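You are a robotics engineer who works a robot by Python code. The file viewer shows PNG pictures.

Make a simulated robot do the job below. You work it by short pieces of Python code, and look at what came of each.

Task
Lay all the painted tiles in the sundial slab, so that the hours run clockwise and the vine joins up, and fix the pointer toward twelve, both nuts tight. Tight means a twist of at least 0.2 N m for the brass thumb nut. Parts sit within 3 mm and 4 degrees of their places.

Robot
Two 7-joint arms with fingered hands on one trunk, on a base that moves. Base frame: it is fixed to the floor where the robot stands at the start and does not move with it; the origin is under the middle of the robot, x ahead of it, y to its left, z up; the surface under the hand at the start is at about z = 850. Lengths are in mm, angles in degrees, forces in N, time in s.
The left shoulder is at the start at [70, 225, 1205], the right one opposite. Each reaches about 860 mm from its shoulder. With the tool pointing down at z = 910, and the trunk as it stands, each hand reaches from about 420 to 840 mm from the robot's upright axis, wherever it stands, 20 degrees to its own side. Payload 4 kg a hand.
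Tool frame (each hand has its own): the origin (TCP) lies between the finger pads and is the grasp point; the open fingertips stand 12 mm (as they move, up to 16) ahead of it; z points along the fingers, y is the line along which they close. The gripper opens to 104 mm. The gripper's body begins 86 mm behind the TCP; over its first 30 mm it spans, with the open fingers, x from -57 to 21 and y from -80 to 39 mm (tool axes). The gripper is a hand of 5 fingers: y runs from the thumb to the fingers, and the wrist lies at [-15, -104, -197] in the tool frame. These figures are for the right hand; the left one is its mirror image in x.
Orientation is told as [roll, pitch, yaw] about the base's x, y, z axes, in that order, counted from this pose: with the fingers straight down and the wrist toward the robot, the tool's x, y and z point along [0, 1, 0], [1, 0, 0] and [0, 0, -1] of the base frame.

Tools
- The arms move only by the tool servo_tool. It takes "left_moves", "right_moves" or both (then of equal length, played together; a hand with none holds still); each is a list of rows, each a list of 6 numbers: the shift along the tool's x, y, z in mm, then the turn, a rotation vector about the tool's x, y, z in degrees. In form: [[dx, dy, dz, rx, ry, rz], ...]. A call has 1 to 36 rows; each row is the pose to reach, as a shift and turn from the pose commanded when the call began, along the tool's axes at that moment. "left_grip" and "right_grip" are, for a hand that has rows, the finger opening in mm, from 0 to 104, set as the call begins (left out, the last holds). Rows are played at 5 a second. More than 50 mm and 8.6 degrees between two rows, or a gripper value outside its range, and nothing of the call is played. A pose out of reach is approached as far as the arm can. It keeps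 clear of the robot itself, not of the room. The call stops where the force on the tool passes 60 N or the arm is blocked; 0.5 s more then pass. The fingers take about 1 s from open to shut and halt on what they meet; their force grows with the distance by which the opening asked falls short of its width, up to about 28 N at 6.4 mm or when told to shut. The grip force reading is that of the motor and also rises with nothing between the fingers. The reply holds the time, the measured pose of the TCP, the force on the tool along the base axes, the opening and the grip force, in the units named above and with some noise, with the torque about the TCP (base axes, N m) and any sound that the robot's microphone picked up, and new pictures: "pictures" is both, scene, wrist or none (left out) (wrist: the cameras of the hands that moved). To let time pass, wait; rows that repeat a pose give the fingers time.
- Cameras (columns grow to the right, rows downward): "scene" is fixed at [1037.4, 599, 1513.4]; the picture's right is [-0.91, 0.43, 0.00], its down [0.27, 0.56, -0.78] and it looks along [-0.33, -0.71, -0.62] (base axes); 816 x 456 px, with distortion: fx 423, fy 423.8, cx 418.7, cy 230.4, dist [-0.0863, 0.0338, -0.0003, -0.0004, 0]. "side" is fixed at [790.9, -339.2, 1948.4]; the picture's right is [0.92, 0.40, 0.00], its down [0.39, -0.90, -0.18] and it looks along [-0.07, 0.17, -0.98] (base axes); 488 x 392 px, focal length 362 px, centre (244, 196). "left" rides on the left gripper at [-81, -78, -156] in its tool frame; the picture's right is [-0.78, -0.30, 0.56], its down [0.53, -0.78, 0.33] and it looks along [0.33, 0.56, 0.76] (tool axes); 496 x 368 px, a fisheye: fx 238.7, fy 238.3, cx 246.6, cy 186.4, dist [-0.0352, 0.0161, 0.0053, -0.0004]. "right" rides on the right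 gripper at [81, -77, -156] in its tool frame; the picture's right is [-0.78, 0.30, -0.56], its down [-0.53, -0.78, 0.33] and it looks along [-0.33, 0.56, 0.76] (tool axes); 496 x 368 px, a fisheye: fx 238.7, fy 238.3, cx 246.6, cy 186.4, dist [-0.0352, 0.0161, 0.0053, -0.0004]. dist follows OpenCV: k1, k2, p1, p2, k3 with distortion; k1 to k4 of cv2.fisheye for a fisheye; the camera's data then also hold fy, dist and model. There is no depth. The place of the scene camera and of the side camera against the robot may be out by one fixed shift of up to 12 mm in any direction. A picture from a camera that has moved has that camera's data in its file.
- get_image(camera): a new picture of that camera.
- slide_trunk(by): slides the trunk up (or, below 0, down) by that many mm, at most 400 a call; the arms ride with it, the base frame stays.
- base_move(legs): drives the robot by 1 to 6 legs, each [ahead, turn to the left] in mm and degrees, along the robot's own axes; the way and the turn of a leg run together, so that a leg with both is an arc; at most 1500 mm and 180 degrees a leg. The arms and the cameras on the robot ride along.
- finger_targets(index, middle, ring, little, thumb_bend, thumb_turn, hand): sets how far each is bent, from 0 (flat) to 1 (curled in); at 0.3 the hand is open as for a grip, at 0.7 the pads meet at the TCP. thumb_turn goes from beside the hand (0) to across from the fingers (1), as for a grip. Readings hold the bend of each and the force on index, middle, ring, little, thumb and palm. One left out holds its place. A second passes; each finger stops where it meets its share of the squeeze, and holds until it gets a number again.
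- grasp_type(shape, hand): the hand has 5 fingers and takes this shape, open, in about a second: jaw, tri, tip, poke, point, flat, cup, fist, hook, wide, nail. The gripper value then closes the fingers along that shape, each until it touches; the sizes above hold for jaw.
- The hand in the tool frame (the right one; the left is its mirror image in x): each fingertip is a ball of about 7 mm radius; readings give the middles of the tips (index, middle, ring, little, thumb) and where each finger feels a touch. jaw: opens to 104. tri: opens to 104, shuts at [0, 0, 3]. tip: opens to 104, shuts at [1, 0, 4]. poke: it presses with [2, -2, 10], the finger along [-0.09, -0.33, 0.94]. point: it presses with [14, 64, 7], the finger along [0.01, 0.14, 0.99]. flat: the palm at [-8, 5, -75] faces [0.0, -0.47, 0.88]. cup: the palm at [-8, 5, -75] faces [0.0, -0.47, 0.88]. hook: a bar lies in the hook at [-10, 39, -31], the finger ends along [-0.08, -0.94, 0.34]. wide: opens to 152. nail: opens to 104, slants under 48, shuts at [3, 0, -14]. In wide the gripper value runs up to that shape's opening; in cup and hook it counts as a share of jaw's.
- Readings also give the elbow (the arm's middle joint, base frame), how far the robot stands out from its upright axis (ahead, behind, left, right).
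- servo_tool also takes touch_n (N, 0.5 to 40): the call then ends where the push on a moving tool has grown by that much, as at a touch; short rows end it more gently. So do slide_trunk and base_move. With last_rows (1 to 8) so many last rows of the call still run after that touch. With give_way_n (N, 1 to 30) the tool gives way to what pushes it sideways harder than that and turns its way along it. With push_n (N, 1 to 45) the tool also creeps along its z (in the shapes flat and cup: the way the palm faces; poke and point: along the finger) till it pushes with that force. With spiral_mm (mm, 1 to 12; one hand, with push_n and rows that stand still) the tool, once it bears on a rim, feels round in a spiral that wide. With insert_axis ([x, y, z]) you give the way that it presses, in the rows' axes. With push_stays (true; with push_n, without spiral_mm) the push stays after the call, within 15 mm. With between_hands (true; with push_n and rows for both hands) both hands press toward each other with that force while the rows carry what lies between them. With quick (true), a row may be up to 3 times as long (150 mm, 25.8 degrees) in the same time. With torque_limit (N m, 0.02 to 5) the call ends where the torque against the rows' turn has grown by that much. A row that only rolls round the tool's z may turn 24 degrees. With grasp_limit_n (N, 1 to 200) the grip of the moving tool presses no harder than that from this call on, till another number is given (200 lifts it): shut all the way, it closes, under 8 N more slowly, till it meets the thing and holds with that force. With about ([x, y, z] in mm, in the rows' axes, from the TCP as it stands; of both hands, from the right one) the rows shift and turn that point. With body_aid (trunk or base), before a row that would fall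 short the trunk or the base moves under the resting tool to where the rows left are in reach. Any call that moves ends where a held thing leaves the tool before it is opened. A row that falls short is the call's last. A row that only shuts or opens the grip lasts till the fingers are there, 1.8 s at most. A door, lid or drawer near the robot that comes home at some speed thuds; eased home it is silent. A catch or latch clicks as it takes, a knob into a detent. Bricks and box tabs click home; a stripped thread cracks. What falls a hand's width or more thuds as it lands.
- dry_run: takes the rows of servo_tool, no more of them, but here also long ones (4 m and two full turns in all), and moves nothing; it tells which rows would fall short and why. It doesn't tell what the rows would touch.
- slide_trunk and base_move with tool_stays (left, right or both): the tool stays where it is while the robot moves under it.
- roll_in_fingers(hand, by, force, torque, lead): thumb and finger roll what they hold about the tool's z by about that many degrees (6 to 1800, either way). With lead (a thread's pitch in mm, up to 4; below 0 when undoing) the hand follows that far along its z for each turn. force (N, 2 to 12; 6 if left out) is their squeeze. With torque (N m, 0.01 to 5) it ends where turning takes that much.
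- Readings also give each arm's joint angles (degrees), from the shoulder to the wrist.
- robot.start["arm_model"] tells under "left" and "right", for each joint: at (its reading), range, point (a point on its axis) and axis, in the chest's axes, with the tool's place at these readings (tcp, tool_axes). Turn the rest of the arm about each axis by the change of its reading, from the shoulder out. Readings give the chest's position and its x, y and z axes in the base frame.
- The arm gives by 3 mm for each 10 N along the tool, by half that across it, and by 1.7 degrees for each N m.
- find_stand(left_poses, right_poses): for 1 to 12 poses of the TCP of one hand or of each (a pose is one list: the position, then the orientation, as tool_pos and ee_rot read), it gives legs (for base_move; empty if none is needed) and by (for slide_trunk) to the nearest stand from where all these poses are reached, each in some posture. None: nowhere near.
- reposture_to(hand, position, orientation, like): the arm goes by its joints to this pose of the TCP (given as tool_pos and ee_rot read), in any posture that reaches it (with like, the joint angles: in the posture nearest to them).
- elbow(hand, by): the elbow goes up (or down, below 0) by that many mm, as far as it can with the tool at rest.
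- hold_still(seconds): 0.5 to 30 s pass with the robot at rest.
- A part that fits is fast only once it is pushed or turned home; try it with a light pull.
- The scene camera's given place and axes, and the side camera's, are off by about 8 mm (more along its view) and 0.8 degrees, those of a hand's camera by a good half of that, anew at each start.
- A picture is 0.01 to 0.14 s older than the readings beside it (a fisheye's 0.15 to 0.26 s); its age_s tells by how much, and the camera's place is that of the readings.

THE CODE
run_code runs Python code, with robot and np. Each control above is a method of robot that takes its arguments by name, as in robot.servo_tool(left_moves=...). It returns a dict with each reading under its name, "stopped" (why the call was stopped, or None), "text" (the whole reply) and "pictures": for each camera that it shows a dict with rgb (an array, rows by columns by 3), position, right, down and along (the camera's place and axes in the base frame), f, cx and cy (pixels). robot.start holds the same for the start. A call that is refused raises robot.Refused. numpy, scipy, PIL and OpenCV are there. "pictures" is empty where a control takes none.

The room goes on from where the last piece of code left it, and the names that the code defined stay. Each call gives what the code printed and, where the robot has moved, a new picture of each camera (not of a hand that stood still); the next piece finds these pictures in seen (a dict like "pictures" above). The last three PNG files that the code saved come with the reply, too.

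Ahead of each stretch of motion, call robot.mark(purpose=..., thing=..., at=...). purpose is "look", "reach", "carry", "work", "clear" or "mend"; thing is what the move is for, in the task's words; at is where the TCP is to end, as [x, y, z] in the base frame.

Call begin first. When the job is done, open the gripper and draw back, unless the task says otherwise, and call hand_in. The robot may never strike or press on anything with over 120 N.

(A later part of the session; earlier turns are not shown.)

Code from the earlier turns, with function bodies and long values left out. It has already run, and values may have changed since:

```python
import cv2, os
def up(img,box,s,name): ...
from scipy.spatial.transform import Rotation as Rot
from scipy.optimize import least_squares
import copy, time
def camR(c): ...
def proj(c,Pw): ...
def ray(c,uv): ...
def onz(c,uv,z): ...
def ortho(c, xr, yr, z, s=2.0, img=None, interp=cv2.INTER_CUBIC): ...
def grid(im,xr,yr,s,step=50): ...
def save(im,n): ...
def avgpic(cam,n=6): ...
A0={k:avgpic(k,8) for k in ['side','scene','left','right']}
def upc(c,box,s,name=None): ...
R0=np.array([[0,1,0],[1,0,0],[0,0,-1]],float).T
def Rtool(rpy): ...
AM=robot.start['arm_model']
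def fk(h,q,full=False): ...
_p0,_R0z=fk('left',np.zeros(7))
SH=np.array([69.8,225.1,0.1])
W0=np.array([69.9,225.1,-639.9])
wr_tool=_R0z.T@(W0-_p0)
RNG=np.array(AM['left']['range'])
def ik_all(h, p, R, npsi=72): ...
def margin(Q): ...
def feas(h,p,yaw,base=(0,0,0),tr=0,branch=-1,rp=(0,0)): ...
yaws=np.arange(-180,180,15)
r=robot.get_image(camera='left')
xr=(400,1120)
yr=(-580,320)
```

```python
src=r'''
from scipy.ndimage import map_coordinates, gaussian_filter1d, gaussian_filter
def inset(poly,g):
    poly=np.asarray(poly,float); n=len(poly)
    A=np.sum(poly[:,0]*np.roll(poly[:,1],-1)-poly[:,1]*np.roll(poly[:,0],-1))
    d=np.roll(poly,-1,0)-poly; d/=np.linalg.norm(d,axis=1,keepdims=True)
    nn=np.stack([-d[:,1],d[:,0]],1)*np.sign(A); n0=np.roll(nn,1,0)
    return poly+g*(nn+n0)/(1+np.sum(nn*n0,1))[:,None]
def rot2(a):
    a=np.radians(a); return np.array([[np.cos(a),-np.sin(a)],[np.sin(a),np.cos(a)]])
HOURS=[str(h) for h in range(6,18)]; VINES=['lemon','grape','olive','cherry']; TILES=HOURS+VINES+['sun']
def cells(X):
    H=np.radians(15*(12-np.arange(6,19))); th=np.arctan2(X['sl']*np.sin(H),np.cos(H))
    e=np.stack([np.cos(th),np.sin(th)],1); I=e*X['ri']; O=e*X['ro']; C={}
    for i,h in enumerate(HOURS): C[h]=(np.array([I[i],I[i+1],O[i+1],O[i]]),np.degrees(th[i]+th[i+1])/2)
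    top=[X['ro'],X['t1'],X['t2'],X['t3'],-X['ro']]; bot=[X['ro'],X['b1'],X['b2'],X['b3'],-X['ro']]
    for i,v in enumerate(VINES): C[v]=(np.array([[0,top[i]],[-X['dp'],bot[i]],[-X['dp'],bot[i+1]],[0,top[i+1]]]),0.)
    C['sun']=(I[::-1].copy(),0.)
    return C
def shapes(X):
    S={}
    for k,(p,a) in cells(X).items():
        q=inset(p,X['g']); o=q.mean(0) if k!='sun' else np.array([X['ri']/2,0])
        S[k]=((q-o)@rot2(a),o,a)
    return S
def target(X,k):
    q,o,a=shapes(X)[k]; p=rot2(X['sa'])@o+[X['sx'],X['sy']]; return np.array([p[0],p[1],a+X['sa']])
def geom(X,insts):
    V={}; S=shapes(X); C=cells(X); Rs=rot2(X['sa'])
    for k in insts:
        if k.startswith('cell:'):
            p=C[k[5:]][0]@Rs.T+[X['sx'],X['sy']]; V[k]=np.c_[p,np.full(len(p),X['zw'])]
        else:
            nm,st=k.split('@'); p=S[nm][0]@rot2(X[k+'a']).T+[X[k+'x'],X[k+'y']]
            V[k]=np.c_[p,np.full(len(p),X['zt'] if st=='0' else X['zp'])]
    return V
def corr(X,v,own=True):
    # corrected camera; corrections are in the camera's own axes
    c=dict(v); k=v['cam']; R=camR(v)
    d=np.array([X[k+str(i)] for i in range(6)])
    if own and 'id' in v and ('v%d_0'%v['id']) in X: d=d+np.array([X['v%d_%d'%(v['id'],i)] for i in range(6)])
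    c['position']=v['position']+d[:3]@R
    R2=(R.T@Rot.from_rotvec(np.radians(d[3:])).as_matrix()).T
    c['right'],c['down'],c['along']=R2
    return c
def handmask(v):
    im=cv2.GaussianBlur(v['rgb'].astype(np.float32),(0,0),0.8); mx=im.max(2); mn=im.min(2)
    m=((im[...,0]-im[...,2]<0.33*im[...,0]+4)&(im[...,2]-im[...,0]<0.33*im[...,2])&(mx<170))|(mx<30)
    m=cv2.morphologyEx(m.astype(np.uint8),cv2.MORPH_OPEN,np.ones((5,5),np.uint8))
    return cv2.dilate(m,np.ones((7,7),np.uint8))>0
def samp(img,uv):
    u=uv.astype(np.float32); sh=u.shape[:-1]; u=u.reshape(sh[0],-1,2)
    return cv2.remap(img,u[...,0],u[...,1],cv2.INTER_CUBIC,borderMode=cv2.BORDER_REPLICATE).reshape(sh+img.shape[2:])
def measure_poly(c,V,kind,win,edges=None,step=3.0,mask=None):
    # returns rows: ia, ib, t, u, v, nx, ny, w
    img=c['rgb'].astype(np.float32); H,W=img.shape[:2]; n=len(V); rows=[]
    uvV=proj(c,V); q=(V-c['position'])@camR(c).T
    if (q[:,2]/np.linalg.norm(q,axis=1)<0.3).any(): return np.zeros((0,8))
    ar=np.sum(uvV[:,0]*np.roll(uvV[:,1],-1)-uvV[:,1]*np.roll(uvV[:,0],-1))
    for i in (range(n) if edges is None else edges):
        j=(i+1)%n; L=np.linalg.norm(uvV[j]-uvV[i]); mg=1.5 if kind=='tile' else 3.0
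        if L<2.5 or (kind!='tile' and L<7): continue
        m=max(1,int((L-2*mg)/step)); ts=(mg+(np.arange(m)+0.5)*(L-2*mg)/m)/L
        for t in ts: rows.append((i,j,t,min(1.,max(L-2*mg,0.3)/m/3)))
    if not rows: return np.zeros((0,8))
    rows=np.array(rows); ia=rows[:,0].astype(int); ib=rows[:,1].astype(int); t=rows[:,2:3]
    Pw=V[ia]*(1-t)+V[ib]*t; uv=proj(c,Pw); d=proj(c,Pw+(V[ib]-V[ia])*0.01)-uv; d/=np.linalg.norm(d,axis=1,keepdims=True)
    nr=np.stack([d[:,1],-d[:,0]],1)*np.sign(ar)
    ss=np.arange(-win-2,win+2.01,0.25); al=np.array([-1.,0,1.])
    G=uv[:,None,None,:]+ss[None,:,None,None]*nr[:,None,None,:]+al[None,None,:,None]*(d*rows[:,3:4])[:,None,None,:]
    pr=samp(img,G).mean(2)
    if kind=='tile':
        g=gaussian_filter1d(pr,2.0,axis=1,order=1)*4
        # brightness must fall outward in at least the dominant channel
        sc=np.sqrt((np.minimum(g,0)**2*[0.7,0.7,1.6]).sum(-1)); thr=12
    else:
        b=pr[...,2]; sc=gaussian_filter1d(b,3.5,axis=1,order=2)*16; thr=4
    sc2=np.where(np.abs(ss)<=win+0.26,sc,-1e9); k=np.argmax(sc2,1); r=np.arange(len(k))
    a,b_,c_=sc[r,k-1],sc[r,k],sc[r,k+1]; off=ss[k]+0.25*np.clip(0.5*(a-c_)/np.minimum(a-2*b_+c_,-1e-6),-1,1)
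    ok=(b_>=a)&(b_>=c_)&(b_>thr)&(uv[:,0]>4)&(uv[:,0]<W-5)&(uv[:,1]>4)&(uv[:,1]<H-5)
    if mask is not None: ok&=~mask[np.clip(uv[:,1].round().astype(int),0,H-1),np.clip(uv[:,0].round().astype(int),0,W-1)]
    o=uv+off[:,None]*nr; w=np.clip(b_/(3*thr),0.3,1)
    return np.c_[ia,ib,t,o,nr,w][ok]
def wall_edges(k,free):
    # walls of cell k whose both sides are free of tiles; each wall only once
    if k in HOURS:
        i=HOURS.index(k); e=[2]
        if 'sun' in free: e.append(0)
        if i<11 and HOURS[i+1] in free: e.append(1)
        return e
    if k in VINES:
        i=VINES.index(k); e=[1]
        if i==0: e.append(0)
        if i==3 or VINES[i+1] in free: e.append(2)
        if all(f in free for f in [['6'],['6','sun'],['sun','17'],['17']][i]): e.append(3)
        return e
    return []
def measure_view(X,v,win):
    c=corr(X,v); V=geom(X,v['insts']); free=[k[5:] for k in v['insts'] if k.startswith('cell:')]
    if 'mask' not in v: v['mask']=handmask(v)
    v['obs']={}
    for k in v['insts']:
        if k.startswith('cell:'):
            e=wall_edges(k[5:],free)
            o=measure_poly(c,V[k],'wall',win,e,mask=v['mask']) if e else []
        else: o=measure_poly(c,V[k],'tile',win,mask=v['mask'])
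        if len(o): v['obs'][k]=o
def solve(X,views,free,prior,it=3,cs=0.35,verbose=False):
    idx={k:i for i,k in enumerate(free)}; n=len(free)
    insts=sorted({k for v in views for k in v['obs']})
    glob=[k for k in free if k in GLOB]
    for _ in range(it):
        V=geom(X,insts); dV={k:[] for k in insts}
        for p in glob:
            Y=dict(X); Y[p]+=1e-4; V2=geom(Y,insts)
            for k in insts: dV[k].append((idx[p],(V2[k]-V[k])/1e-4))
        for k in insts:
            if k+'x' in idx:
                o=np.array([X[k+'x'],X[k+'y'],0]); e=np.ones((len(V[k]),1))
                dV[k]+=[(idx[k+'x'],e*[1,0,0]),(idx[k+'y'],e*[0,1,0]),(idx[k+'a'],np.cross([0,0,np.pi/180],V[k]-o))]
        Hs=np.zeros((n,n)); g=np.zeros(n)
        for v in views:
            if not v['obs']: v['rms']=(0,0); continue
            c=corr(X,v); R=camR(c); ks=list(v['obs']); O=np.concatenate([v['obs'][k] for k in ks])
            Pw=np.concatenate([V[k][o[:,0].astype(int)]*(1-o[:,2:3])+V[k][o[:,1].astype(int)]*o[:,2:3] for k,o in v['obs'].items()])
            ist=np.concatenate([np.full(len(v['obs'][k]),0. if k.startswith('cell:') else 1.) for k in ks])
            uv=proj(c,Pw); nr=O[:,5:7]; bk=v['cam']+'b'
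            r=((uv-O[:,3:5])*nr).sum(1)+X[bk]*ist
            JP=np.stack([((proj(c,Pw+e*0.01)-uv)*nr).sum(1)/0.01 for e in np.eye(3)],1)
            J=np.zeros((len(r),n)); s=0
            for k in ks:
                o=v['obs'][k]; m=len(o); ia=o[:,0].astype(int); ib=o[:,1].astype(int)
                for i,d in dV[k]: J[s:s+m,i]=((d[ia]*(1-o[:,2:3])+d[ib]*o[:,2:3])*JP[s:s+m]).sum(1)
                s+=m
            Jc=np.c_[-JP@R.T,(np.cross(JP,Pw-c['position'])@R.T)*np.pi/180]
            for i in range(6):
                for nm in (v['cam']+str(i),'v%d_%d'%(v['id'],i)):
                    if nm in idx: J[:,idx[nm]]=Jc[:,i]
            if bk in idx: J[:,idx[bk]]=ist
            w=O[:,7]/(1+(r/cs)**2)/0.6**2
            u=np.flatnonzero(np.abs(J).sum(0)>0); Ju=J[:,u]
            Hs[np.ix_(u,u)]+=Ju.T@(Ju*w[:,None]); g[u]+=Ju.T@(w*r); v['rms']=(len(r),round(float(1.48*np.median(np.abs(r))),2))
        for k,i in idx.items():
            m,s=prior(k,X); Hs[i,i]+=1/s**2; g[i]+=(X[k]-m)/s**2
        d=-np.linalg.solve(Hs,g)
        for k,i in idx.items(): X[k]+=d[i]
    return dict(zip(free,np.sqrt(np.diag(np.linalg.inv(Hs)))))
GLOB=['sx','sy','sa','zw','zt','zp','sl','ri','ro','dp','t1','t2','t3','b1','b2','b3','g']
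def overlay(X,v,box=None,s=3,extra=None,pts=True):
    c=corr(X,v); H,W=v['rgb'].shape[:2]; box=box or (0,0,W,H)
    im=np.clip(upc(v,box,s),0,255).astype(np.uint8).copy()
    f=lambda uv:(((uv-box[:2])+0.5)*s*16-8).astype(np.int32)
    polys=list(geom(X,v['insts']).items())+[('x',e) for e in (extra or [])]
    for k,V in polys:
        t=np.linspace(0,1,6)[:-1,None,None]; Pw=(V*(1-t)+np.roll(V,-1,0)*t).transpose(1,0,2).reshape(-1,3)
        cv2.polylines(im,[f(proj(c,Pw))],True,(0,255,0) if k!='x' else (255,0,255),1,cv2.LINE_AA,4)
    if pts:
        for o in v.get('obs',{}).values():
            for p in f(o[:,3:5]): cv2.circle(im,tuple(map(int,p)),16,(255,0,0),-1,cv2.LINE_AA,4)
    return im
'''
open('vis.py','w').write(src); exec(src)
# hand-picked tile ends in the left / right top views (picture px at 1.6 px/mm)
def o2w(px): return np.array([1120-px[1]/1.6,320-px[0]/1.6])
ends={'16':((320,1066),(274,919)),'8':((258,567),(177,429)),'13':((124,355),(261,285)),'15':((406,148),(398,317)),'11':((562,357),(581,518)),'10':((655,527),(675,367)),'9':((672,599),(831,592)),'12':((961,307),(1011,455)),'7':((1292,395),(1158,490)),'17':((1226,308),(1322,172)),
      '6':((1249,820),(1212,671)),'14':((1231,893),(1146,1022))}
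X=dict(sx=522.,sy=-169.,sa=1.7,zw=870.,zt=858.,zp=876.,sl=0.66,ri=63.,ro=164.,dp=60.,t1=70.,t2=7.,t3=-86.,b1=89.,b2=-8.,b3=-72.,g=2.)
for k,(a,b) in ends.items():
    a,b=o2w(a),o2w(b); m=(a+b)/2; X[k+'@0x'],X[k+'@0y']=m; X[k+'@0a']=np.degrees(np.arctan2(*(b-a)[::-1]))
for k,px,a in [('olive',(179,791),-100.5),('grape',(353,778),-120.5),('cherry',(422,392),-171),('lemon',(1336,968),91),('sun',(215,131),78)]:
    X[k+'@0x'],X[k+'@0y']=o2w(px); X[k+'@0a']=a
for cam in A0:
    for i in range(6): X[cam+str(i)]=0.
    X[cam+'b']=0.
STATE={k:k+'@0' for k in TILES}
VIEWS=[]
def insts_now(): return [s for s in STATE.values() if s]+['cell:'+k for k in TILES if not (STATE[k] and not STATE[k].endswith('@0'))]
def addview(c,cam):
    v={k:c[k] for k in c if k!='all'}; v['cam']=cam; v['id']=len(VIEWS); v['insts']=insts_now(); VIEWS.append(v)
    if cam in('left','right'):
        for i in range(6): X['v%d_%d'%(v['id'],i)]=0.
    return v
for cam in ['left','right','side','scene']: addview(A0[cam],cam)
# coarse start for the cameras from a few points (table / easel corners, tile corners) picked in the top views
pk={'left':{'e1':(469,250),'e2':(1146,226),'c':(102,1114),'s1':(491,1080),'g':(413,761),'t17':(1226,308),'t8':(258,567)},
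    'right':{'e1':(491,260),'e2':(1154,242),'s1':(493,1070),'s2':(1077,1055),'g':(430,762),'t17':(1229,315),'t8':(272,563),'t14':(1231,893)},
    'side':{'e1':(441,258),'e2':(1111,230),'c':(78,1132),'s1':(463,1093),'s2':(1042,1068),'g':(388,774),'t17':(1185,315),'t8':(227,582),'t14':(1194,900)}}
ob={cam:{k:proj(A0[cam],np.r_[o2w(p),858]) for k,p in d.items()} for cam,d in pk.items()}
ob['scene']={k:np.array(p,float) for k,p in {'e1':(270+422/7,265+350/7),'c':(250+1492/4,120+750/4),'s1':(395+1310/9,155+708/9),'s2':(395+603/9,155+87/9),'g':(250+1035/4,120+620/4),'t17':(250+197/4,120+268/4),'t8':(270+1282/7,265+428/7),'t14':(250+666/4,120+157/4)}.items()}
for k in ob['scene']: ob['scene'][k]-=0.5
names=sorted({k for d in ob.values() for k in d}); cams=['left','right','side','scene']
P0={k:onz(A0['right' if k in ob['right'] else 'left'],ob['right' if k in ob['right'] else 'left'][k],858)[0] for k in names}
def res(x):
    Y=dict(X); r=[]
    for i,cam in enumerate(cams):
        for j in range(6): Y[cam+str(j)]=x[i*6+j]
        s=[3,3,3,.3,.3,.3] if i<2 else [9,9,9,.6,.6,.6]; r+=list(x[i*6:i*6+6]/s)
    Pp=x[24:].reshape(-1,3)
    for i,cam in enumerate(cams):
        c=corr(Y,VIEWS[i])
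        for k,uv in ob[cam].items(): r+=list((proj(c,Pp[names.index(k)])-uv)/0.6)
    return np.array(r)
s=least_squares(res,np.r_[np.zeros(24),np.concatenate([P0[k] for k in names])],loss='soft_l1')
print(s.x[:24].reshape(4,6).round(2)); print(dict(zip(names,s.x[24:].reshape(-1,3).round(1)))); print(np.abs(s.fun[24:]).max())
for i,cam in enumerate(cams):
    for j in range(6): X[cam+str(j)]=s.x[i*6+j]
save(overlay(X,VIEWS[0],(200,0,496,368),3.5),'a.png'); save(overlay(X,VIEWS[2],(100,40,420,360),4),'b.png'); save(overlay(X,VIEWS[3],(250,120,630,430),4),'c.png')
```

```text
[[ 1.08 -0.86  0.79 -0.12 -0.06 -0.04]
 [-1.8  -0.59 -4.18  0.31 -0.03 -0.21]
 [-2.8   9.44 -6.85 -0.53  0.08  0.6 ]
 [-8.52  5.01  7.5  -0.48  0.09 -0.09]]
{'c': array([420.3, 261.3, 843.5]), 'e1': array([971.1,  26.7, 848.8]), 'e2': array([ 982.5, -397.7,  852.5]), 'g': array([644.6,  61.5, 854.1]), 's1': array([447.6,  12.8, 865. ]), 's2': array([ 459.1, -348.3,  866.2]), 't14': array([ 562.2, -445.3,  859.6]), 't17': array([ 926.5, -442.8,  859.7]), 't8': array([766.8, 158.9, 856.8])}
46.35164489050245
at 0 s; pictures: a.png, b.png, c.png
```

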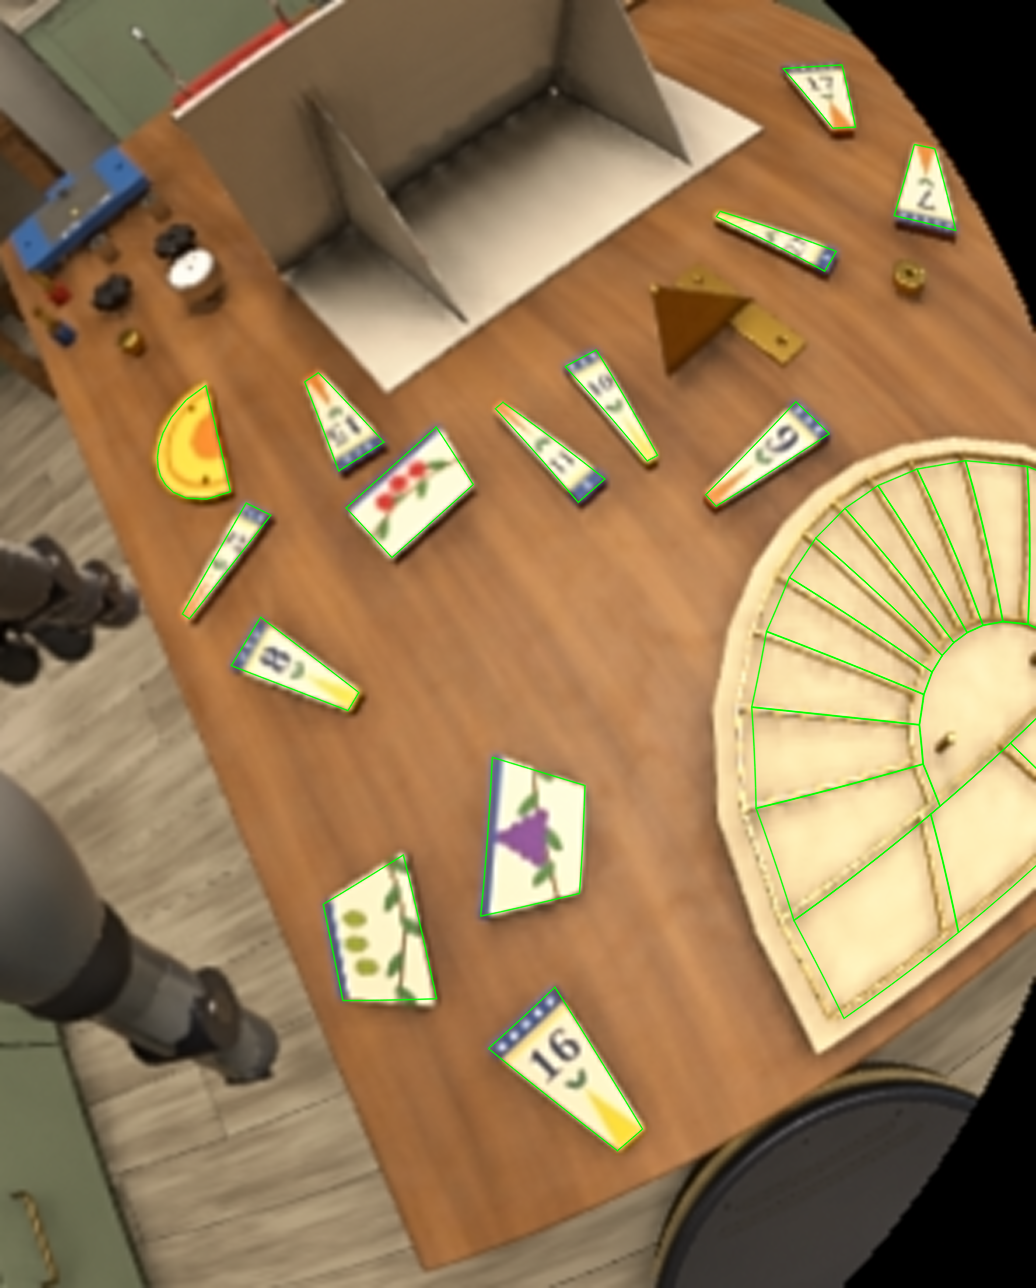

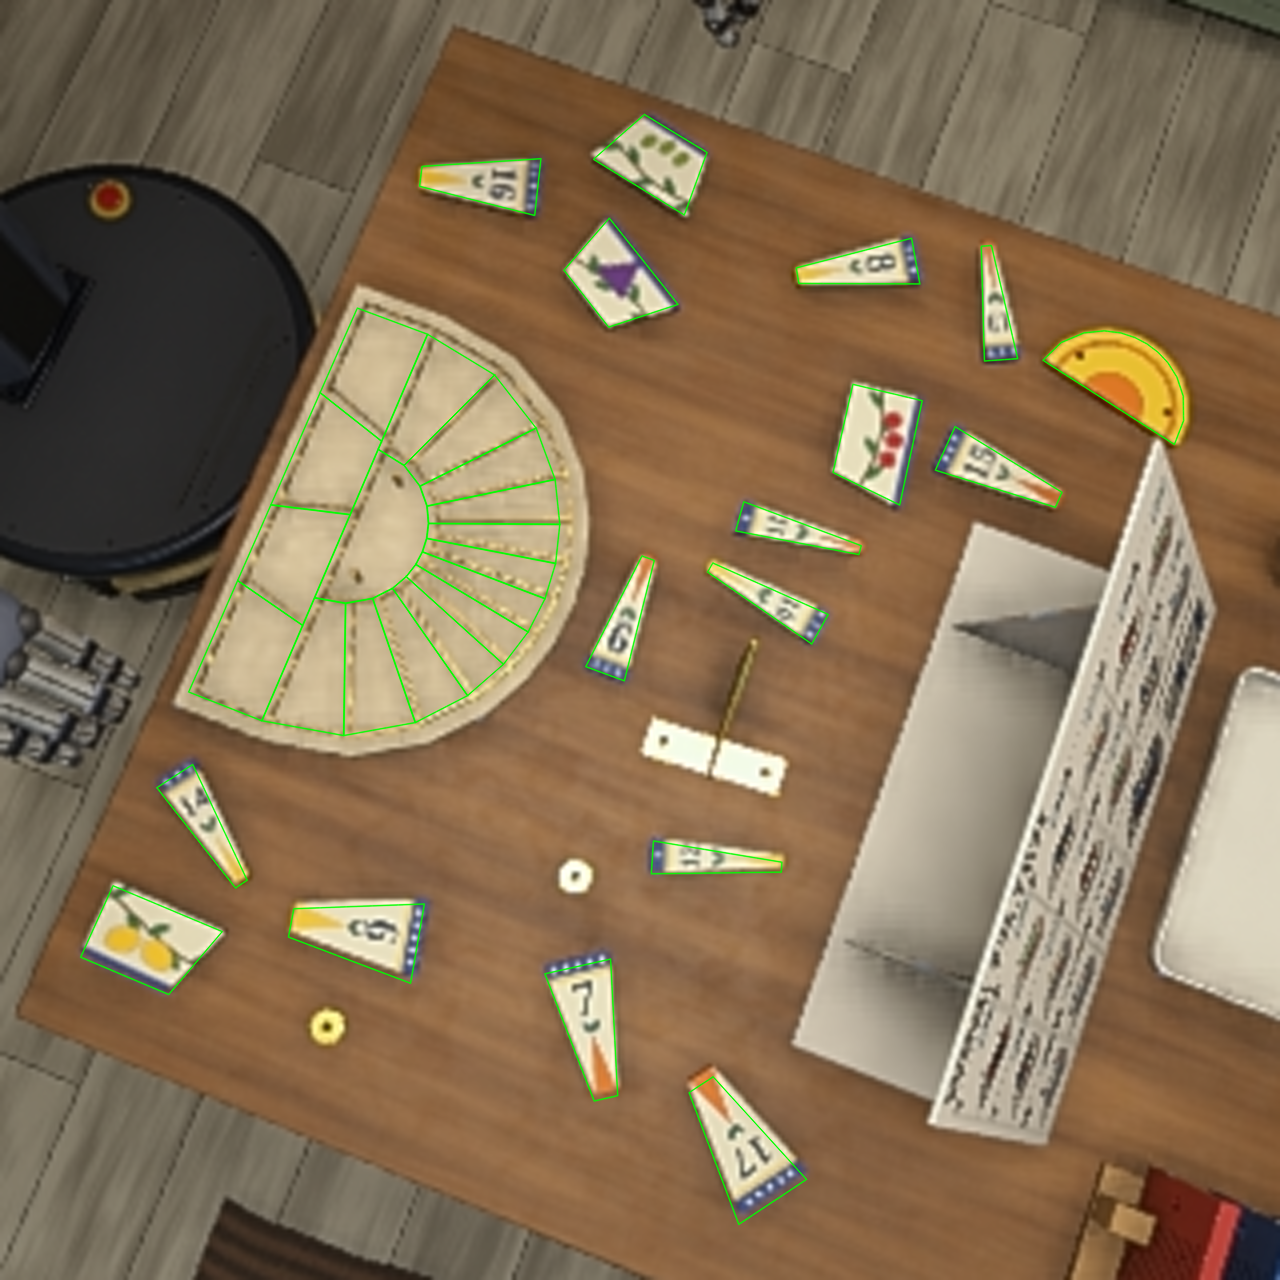

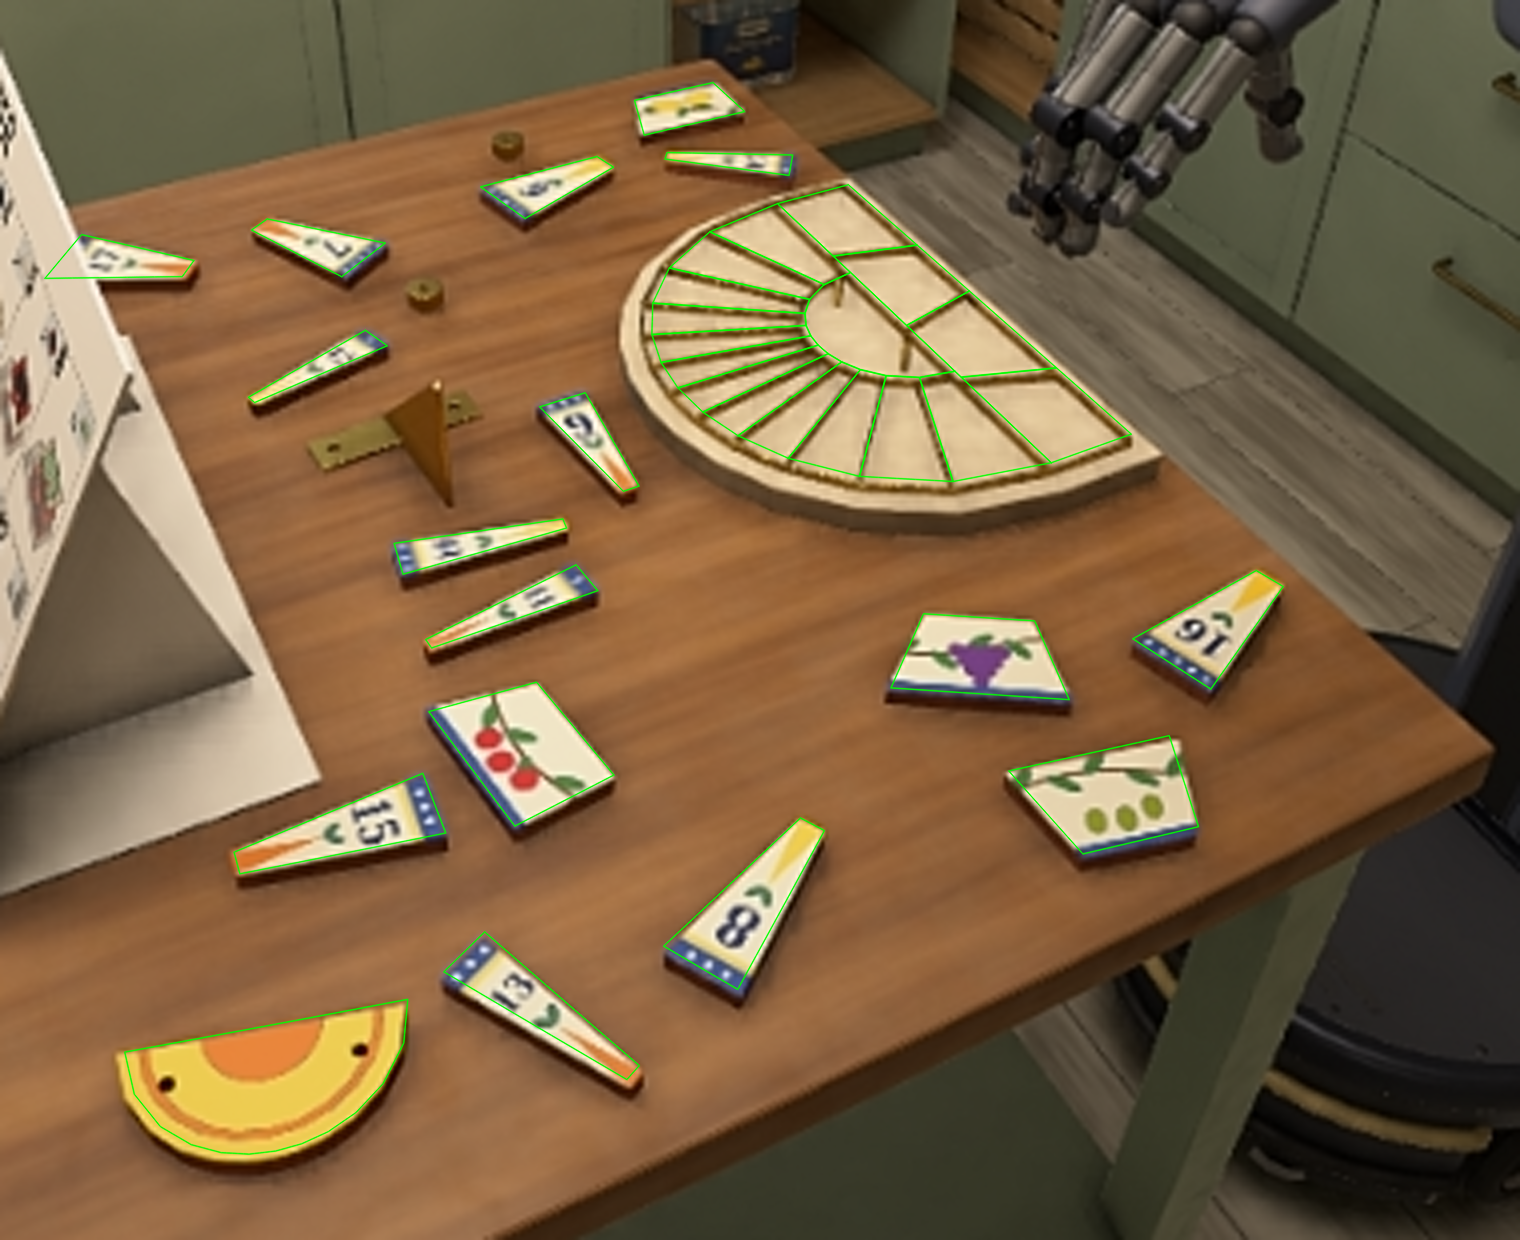

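```python
X['sx']+=4; X['sy']+=2; X['ro']=166; X['ri']=64
def prior(k,X):
    for cam in ('left','right'):
        if k.startswith(cam): return (0,0.3) if k[-1]=='b' else ((0,3.) if int(k[-1])<3 else (0,0.3))
    for cam in ('side','scene'):
        if k.startswith(cam): return (0,0.3) if k[-1]=='b' else ((0,9.) if int(k[-1])<3 else (0,0.6))
    if k[0]=='v' and '_' in k: return (0,0.5) if int(k[-1])<3 else (0,0.05)
    if k in PRI: return PRI[k]
    return X[k],20.
PRI={'zt':(858,6)}
def freeall(views):
    f=list(GLOB)+[c+s for c in ('left','right','side','scene') for s in '012345b']
    f+=[k+s for k in sorted({k for v in views for k in v['insts'] if '@' in k}) for s in 'xya']
    f+=['v%d_%d'%(v['id'],i) for v in views for i in range(6) if 'v%d_0'%v['id'] in X]
    return f
def report(sd=None):
    print({k:round(X[k],2) for k in GLOB})
    for c in ('left','right','side','scene'): print(c,[round(X[c+s],2) for s in '012345b'], [round(sd[c+s],2) for s in '012345'] if sd else '')
t0=time.time()
for win,cs in [(3,1.5),(3,1),(2.5,.7),(2,.5),(1.5,.35),(1.5,.35)]:
    for v in VIEWS: measure_view(X,v,win)
    sd=solve(X,VIEWS,freeall(VIEWS),prior,3,cs); print([v['rms'] for v in VIEWS])
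print(time.time()-t0); report(sd); print({k:round(sd[k],2) for k in GLOB})
for k in TILES: print(k,[round(X[k+'@0'+s],1) for s in 'xya'],target(X,k).round(1))
save(overlay(X,VIEWS[0],(200,0,496,368),3.5),'a.png'); save(overlay(X,VIEWS[1],(0,0,320,300),4),'b.png'); save(overlay(X,VIEWS[3],(250,120,630,430),4),'c.png')
```

```text
[(578, 0.34), (619, 0.36), (522, 0.33), (629, 0.25)]
[(577, 0.3), (610, 0.3), (511, 0.31), (616, 0.22)]
[(574, 0.25), (613, 0.26), (515, 0.3), (620, 0.21)]
[(570, 0.24), (608, 0.24), (522, 0.28), (615, 0.19)]
[(575, 0.22), (612, 0.23), (522, 0.25), (623, 0.18)]
[(579, 0.21), (610, 0.22), (522, 0.24), (622, 0.18)]
7.3639235496521
{'sx': np.float64(522.85), 'sy': np.float64(-164.69), 'sa': np.float64(1.9), 'zw': np.float64(866.22), 'zt': np.float64(855.85), 'zp': np.float64(876.0), 'sl': np.float64(0.67), 'ri': np.float64(65.16), 'ro': np.float64(168.23), 'dp': np.float64(58.08), 't1': np.float64(71.99), 't2': np.float64(11.01), 't3': np.float64(-89.33), 'b1': np.float64(92.94), 'b2': np.float64(-6.47), 'b3': np.float64(-72.86), 'g': np.float64(2.87)}
left [np.float64(1.04), np.float64(-3.35), np.float64(0.81), np.float64(-0.7), np.float64(-0.09), np.float64(0.18), np.float64(0.22)] [np.float64(2.06), np.float64(2.02), np.float64(1.96), np.float64(0.13), np.float64(0.11), np.float64(0.15)]
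right [np.float64(-3.45), np.float64(0.39), np.float64(-4.58), np.float64(0.18), np.float64(-0.21), np.float64(-0.25), np.float64(0.31)] [np.float64(2.09), np.float64(2.24), np.float64(2.01), np.float64(0.12), np.float64(0.11), np.float64(0.14)]
side [np.float64(1.21), np.float64(7.5), np.float64(-6.05), np.float64(-0.54), np.float64(-0.21), np.float64(0.6), np.float64(0.16)] [np.float64(3.35), np.float64(3.71), np.float64(4.16), np.float64(0.16), np.float64(0.14), np.float64(0.17)]
scene [np.float64(-8.49), np.float64(6.21), np.float64(10.95), np.float64(-0.54), np.float64(0.29), np.float64(-0.17), np.float64(0.16)] [np.float64(3.36), np.float64(2.87), np.float64(4.47), np.float64(0.05), np.float64(0.15), np.float64(0.12)]
{'sx': np.float64(1.95), 'sy': np.float64(1.97), 'sa': np.float64(0.18), 'zw': np.float64(3.01), 'zt': np.float64(3.06), 'zp': np.float64(20.0), 'sl': np.float64(0.0), 'ri': np.float64(0.42), 'ro': np.float64(0.89), 'dp': np.float64(0.38), 't1': np.float64(0.74), 't2': np.float64(0.71), 't3': np.float64(0.88), 'b1': np.float64(0.81), 'b2': np.float64(0.71), 'b3': np.float64(0.81), 'g': np.float64(0.19)}
6 [np.float64(651.9), np.float64(-443.4), np.float64(14.2)] [540.7 -51.5  81. ]
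7 [np.float64(839.1), np.float64(-439.7), np.float64(126.0)] [579.2 -64.3  60.7]
8 [np.float64(805.6), np.float64(186.3), np.float64(31.7)] [606.7 -85.1  43.5]
9 [np.float64(745.8), np.float64(-137.1), np.float64(-87.7)] [ 623.8 -107.7   29.5]
10 [np.float64(827.4), np.float64(-91.2), np.float64(-7.3)] [ 633.6 -129.6   17.6]
11 [np.float64(856.0), np.float64(-33.0), np.float64(-171.9)] [ 638.2 -150.5    7. ]
12 [np.float64(889.2), np.float64(-288.0), np.float64(-159.3)] [ 638.9 -171.2   -3.2]
13 [np.float64(913.3), np.float64(212.8), np.float64(-62.3)] [ 635.6 -192.4  -13.8]
14 [np.float64(526.2), np.float64(-423.9), np.float64(146.5)] [ 627.4 -214.9  -25.7]
15 [np.float64(974.9), np.float64(70.7), np.float64(176.7)] [ 611.8 -238.6  -39.7]
16 [np.float64(494.8), np.float64(135.3), np.float64(18.2)] [ 585.7 -261.1  -56.9]
17 [np.float64(964.4), np.float64(-467.4), np.float64(-34.8)] [ 548.2 -276.5  -77.2]
lemon [np.float64(512.0), np.float64(-510.5), np.float64(89.1)] [489.7 -40.3   1.9]
grape [np.float64(629.8), np.float64(98.6), np.float64(-121.2)] [ 492.4 -123.3    1.9]
olive [np.float64(623.5), np.float64(209.2), np.float64(-102.3)] [ 495.1 -205.1    1.9]
cherry [np.float64(869.9), np.float64(58.5), np.float64(-172.1)] [ 498.  -290.3    1.9]
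sun [np.float64(1037.9), np.float64(188.0), np.float64(77.4)] [ 555.4 -163.6    1.9]
at 0 s; pictures: a.png, b.png, c.png
```

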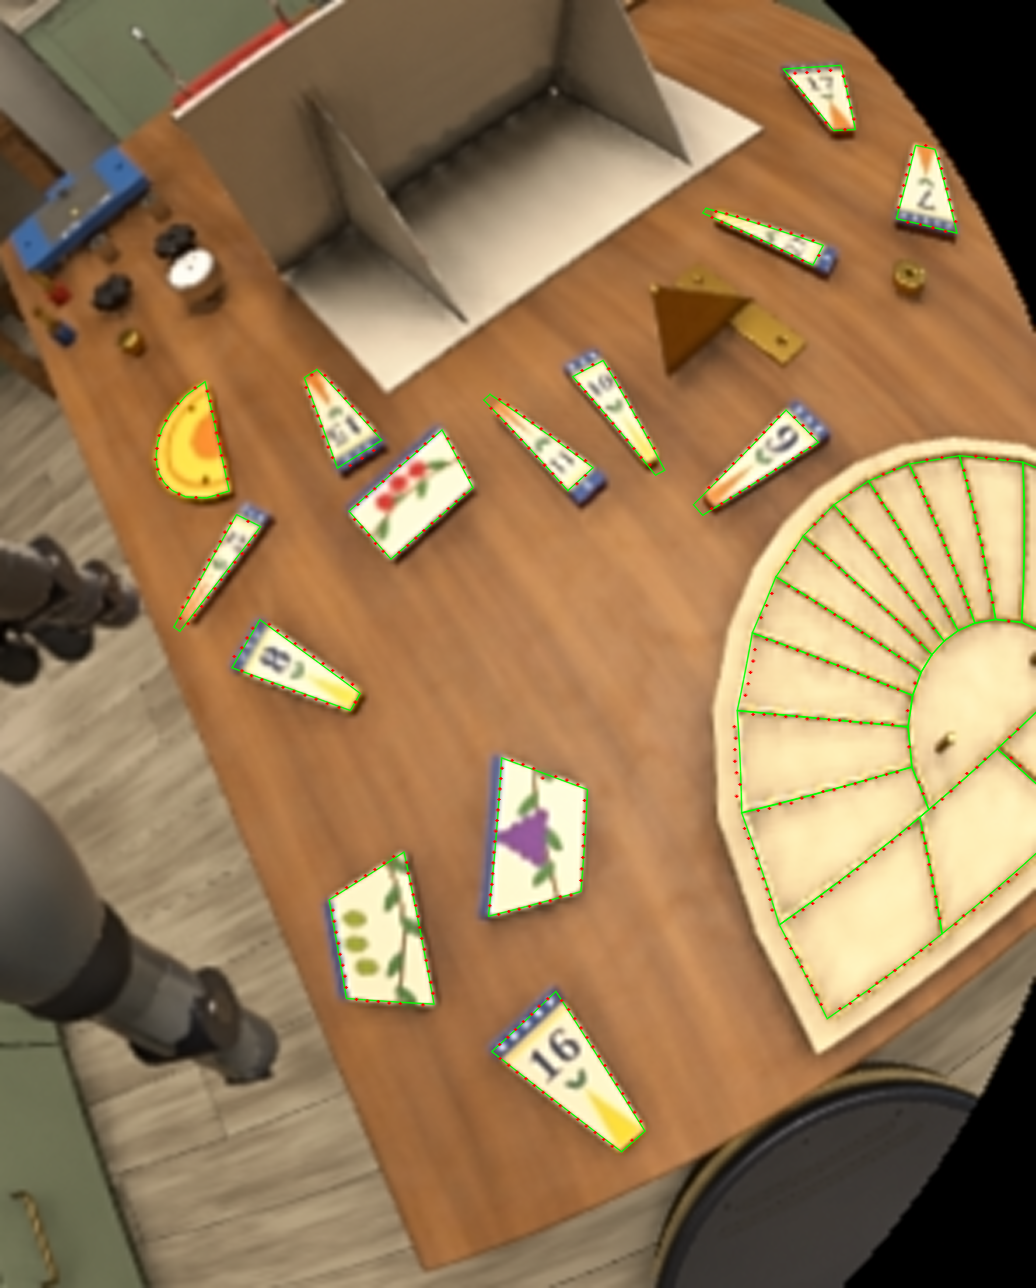

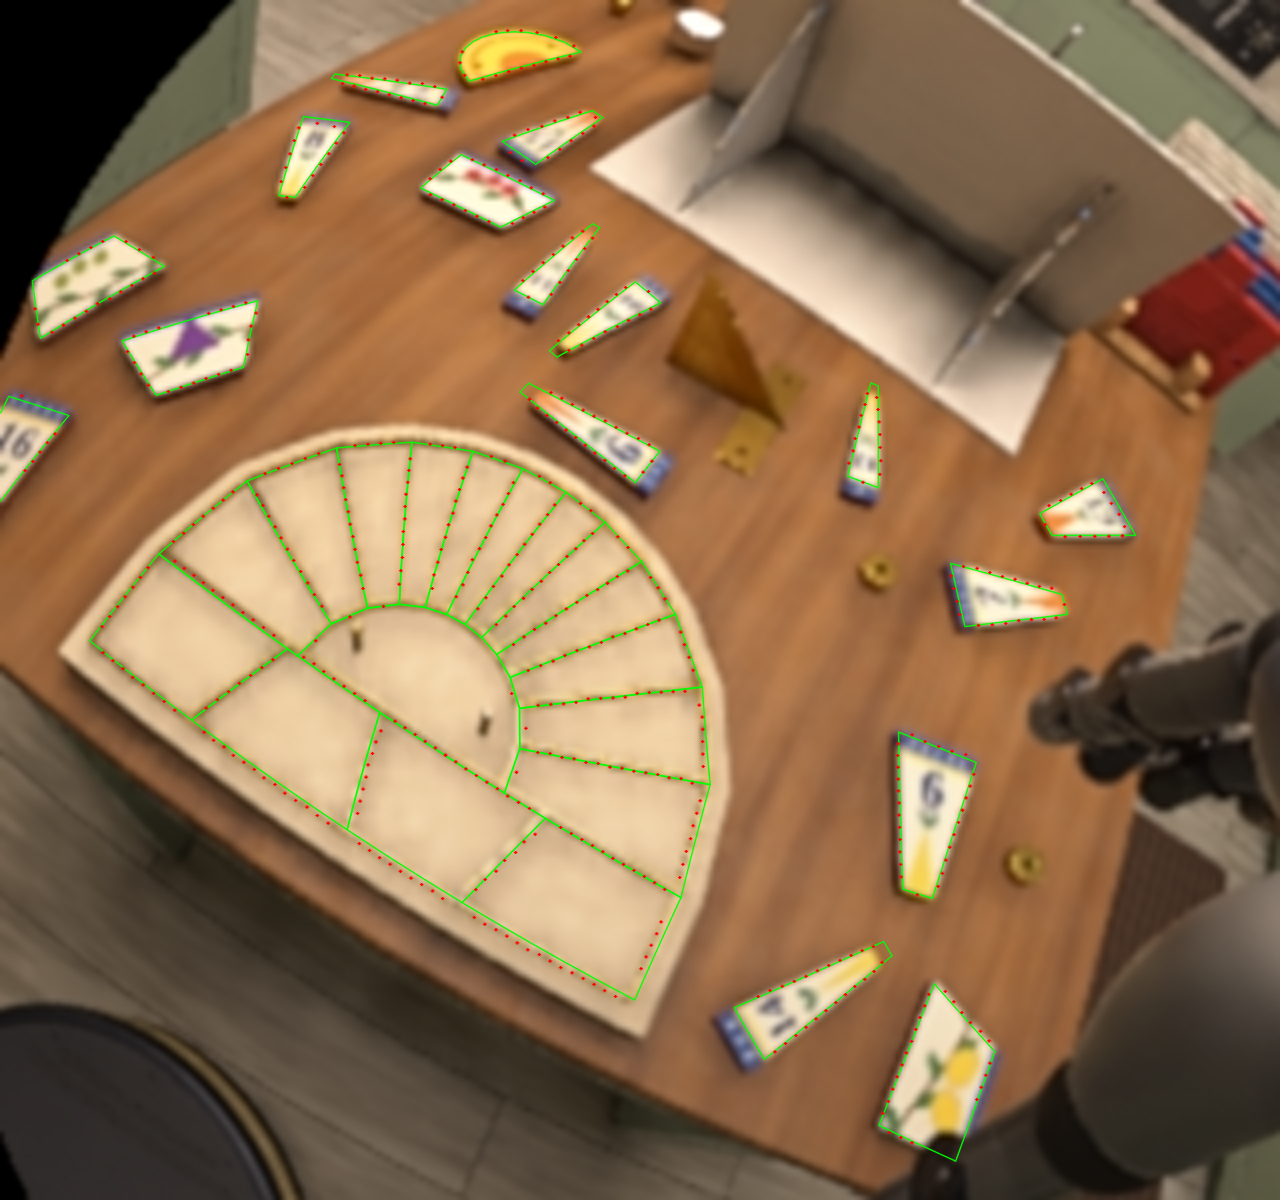

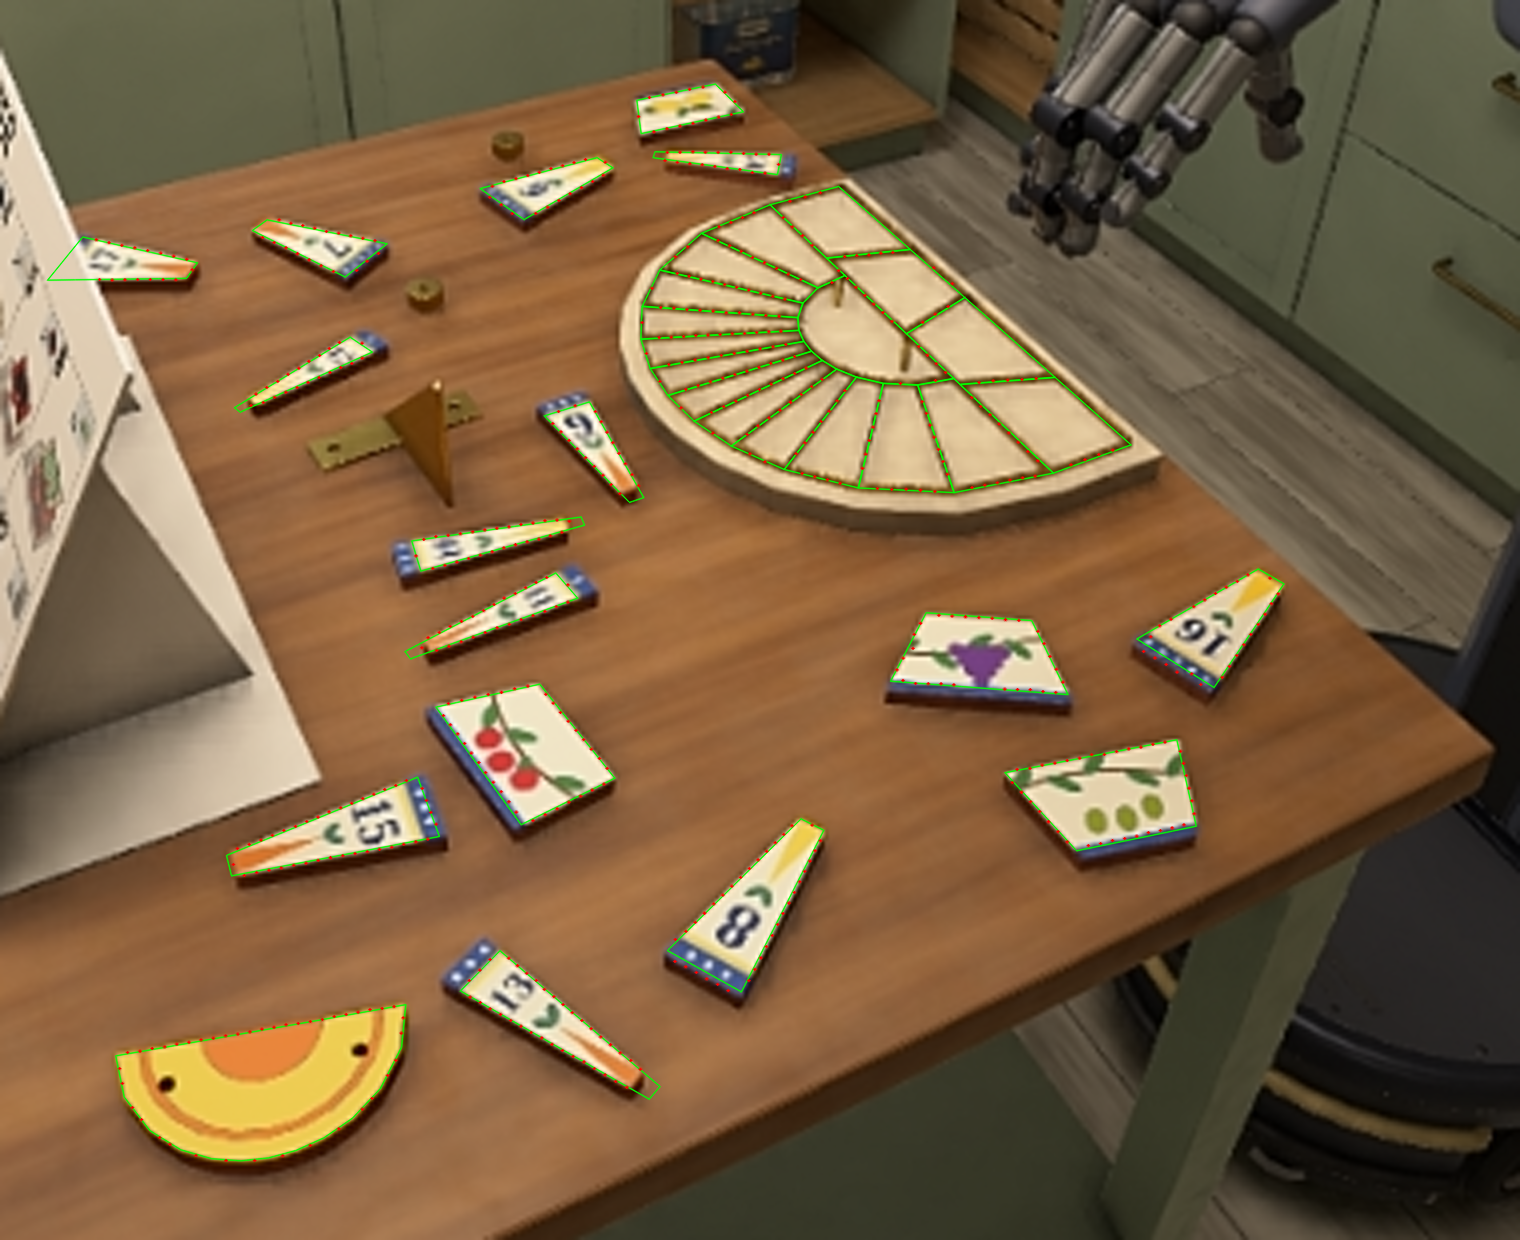

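```python
src=src.replace("def measure_poly(c,V,kind,win,edges=None,step=3.0,mask=None):","def measure_poly(c,V,kind,win,edges=None,step=3.0,mask=None,name=None):")
src=src.replace("""thr=12
""","""thr=12
        tt=t[:,0]
        if name in HOURS:
            blue=(ia==2)|((ia==1)&(tt>0.9))|((ia==3)&(tt<0.1)); tip=(ia==0)
        elif name in VINES:
            blue=(ia==1); tip=ia<0
        else: blue=ia<0; tip=ia>=0
        sb=np.maximum(-(g[...,2]-0.5*g[...,0]),0)*1.6; st=np.maximum(-(g[...,0]+0.5*g[...,1]),0)
        sc=np.where(blue[:,None],sb,np.where(tip[:,None],st,sc))
""")
src=src.replace("b=pr[...,2]; sc=gaussian_filter1d(b,3.5,axis=1,order=2)*16; thr=4","b=150*(pr[...,2]+10)/(pr[...,1]+10)+0.25*pr[...,2]; sc=gaussian_filter1d(b,3.5,axis=1,order=2)*16; thr=4")
src=src.replace("o=measure_poly(c,V[k],'tile',win,mask=v['mask'])","o=measure_poly(c,V[k],'tile',win,mask=v['mask'],name=k.split('@')[0])")
open('vis.py','w').write(src); exec(src)
for k,(a,b) in ends.items():
    a,b=o2w(a),o2w(b); m=(a+b)/2; d=(b-a)/np.linalg.norm(b-a); e=m-[X[k+'@0x'],X[k+'@0y']]
    s_=(e@d) if k not in('6','7','17','16','8') else 0
    X[k+'@0x']+=d[0]*s_; X[k+'@0y']+=d[1]*s_
X['dp']=61; X['g']=2.2
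for k in VINES:
    X[k+'@0x']-=2*np.cos(np.radians(X[k+'@0a'])); X[k+'@0y']-=2*np.sin(np.radians(X[k+'@0a']))
def report(sd=None):
    print(' '.join('%s=%.2f'%(k,X[k]) for k in GLOB))
    for c in ('left','right','side','scene'): print(c,np.round([X[c+s] for s in '012345b'],2), np.round([sd[c+s] for s in '012345'],2) if sd and c+'0' in sd else '')
for win,cs in [(3,2),(2.5,1),(2,.7),(2,.5),(1.5,.35),(1.5,.35)]:
    for v in VIEWS: measure_view(X,v,win)
    sd=solve(X,VIEWS,freeall(VIEWS),prior,3,cs)
print([v['rms'] for v in VIEWS]); report(sd)
for k in TILES: print(k,np.round([X[k+'@0'+s] for s in 'xya'],1),target(X,k).round(1), np.ptp(shapes(X)[k][0],axis=0).round(1))
save(overlay(X,VIEWS[0],(200,0,496,368),3.5),'a.png'); save(overlay(X,VIEWS[1],(0,0,320,300),4),'b.png'); save(overlay(X,VIEWS[3],(250,120,630,430),4),'c.png')
```

```text
[(586, 0.13), (610, 0.17), (522, 0.13), (643, 0.1)]
sx=523.80 sy=-163.38 sa=1.59 zw=866.27 zt=855.52 zp=876.00 sl=0.68 ri=63.93 ro=166.93 dp=60.99 t1=70.58 t2=9.85 t3=-89.02 b1=92.80 b2=-8.52 b3=-70.75 g=2.08
left [ 1.15 -2.84  0.73 -0.69 -0.11  0.24  0.27] [2.05 2.01 1.96 0.12 0.1  0.14]
right [-2.96  0.04 -4.43  0.12 -0.31 -0.25  0.32] [2.08 2.23 2.   0.12 0.1  0.14]
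side [ 1.67  7.28 -5.81 -0.52 -0.25  0.63  0.19] [3.27 3.63 4.15 0.15 0.13 0.17]
scene [-7.89  6.42 10.9  -0.55  0.28 -0.13  0.16] [3.34 2.85 4.46 0.05 0.14 0.11]
6 [ 651.9 -443.    14.1] [541.8 -51.4  80.9] [97. 57.]
7 [ 838.1 -439.   125.9] [579.4 -64.   60.8] [97.4 49.6]
8 [806.6 187.4  31.7] [606.6 -84.4  43.7] [97.9 40.1]
9 [ 745.8 -146.9  -87.7] [ 623.6 -106.9   29.5] [98.2 32.6]
10 [837.6 -92.2  -7.3] [ 633.3 -128.8   17.5] [98.3 27.8]
11 [ 844.4  -34.3 -171.9] [ 638.  -149.8    6.8] [98.4 25.6]
12 [ 878.2 -291.7 -159.3] [ 638.5 -170.6   -3.6] [98.4 25.6]
13 [918.  204.1 -62.4] [ 635.1 -191.9  -14.4] [98.3 27.8]
14 [ 517.3 -418.1  146.6] [ 626.6 -214.3  -26.3] [98.2 32.6]
15 [971.7  71.1 176.6] [ 610.8 -237.6  -40.5] [97.9 40.1]
16 [497.1 136.8  18.2] [ 584.8 -259.5  -57.6] [97.4 49.6]
17 [ 965.1 -468.2  -34.8] [ 548.  -274.2  -77.7] [97. 57.]
lemon [ 511.2 -512.8   89.5] [489.9 -39.9   1.6] [56.8 91.3]
grape [ 631.7  102.2 -120.8] [ 492.2 -123.1    1.6] [56.8 95.5]
olive [ 623.8  212.3 -102.2] [ 494.4 -203.8    1.6] [56.8 93.3]
cherry [ 872.6   58.7 -171.1] [ 496.8 -287.6    1.6] [56.8 91.3]
sun [1037.7  188.3   77.3] [ 555.8 -162.5    1.6] [ 59.8 122.8]
at 0 s; pictures: a.png, b.png, c.png
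```

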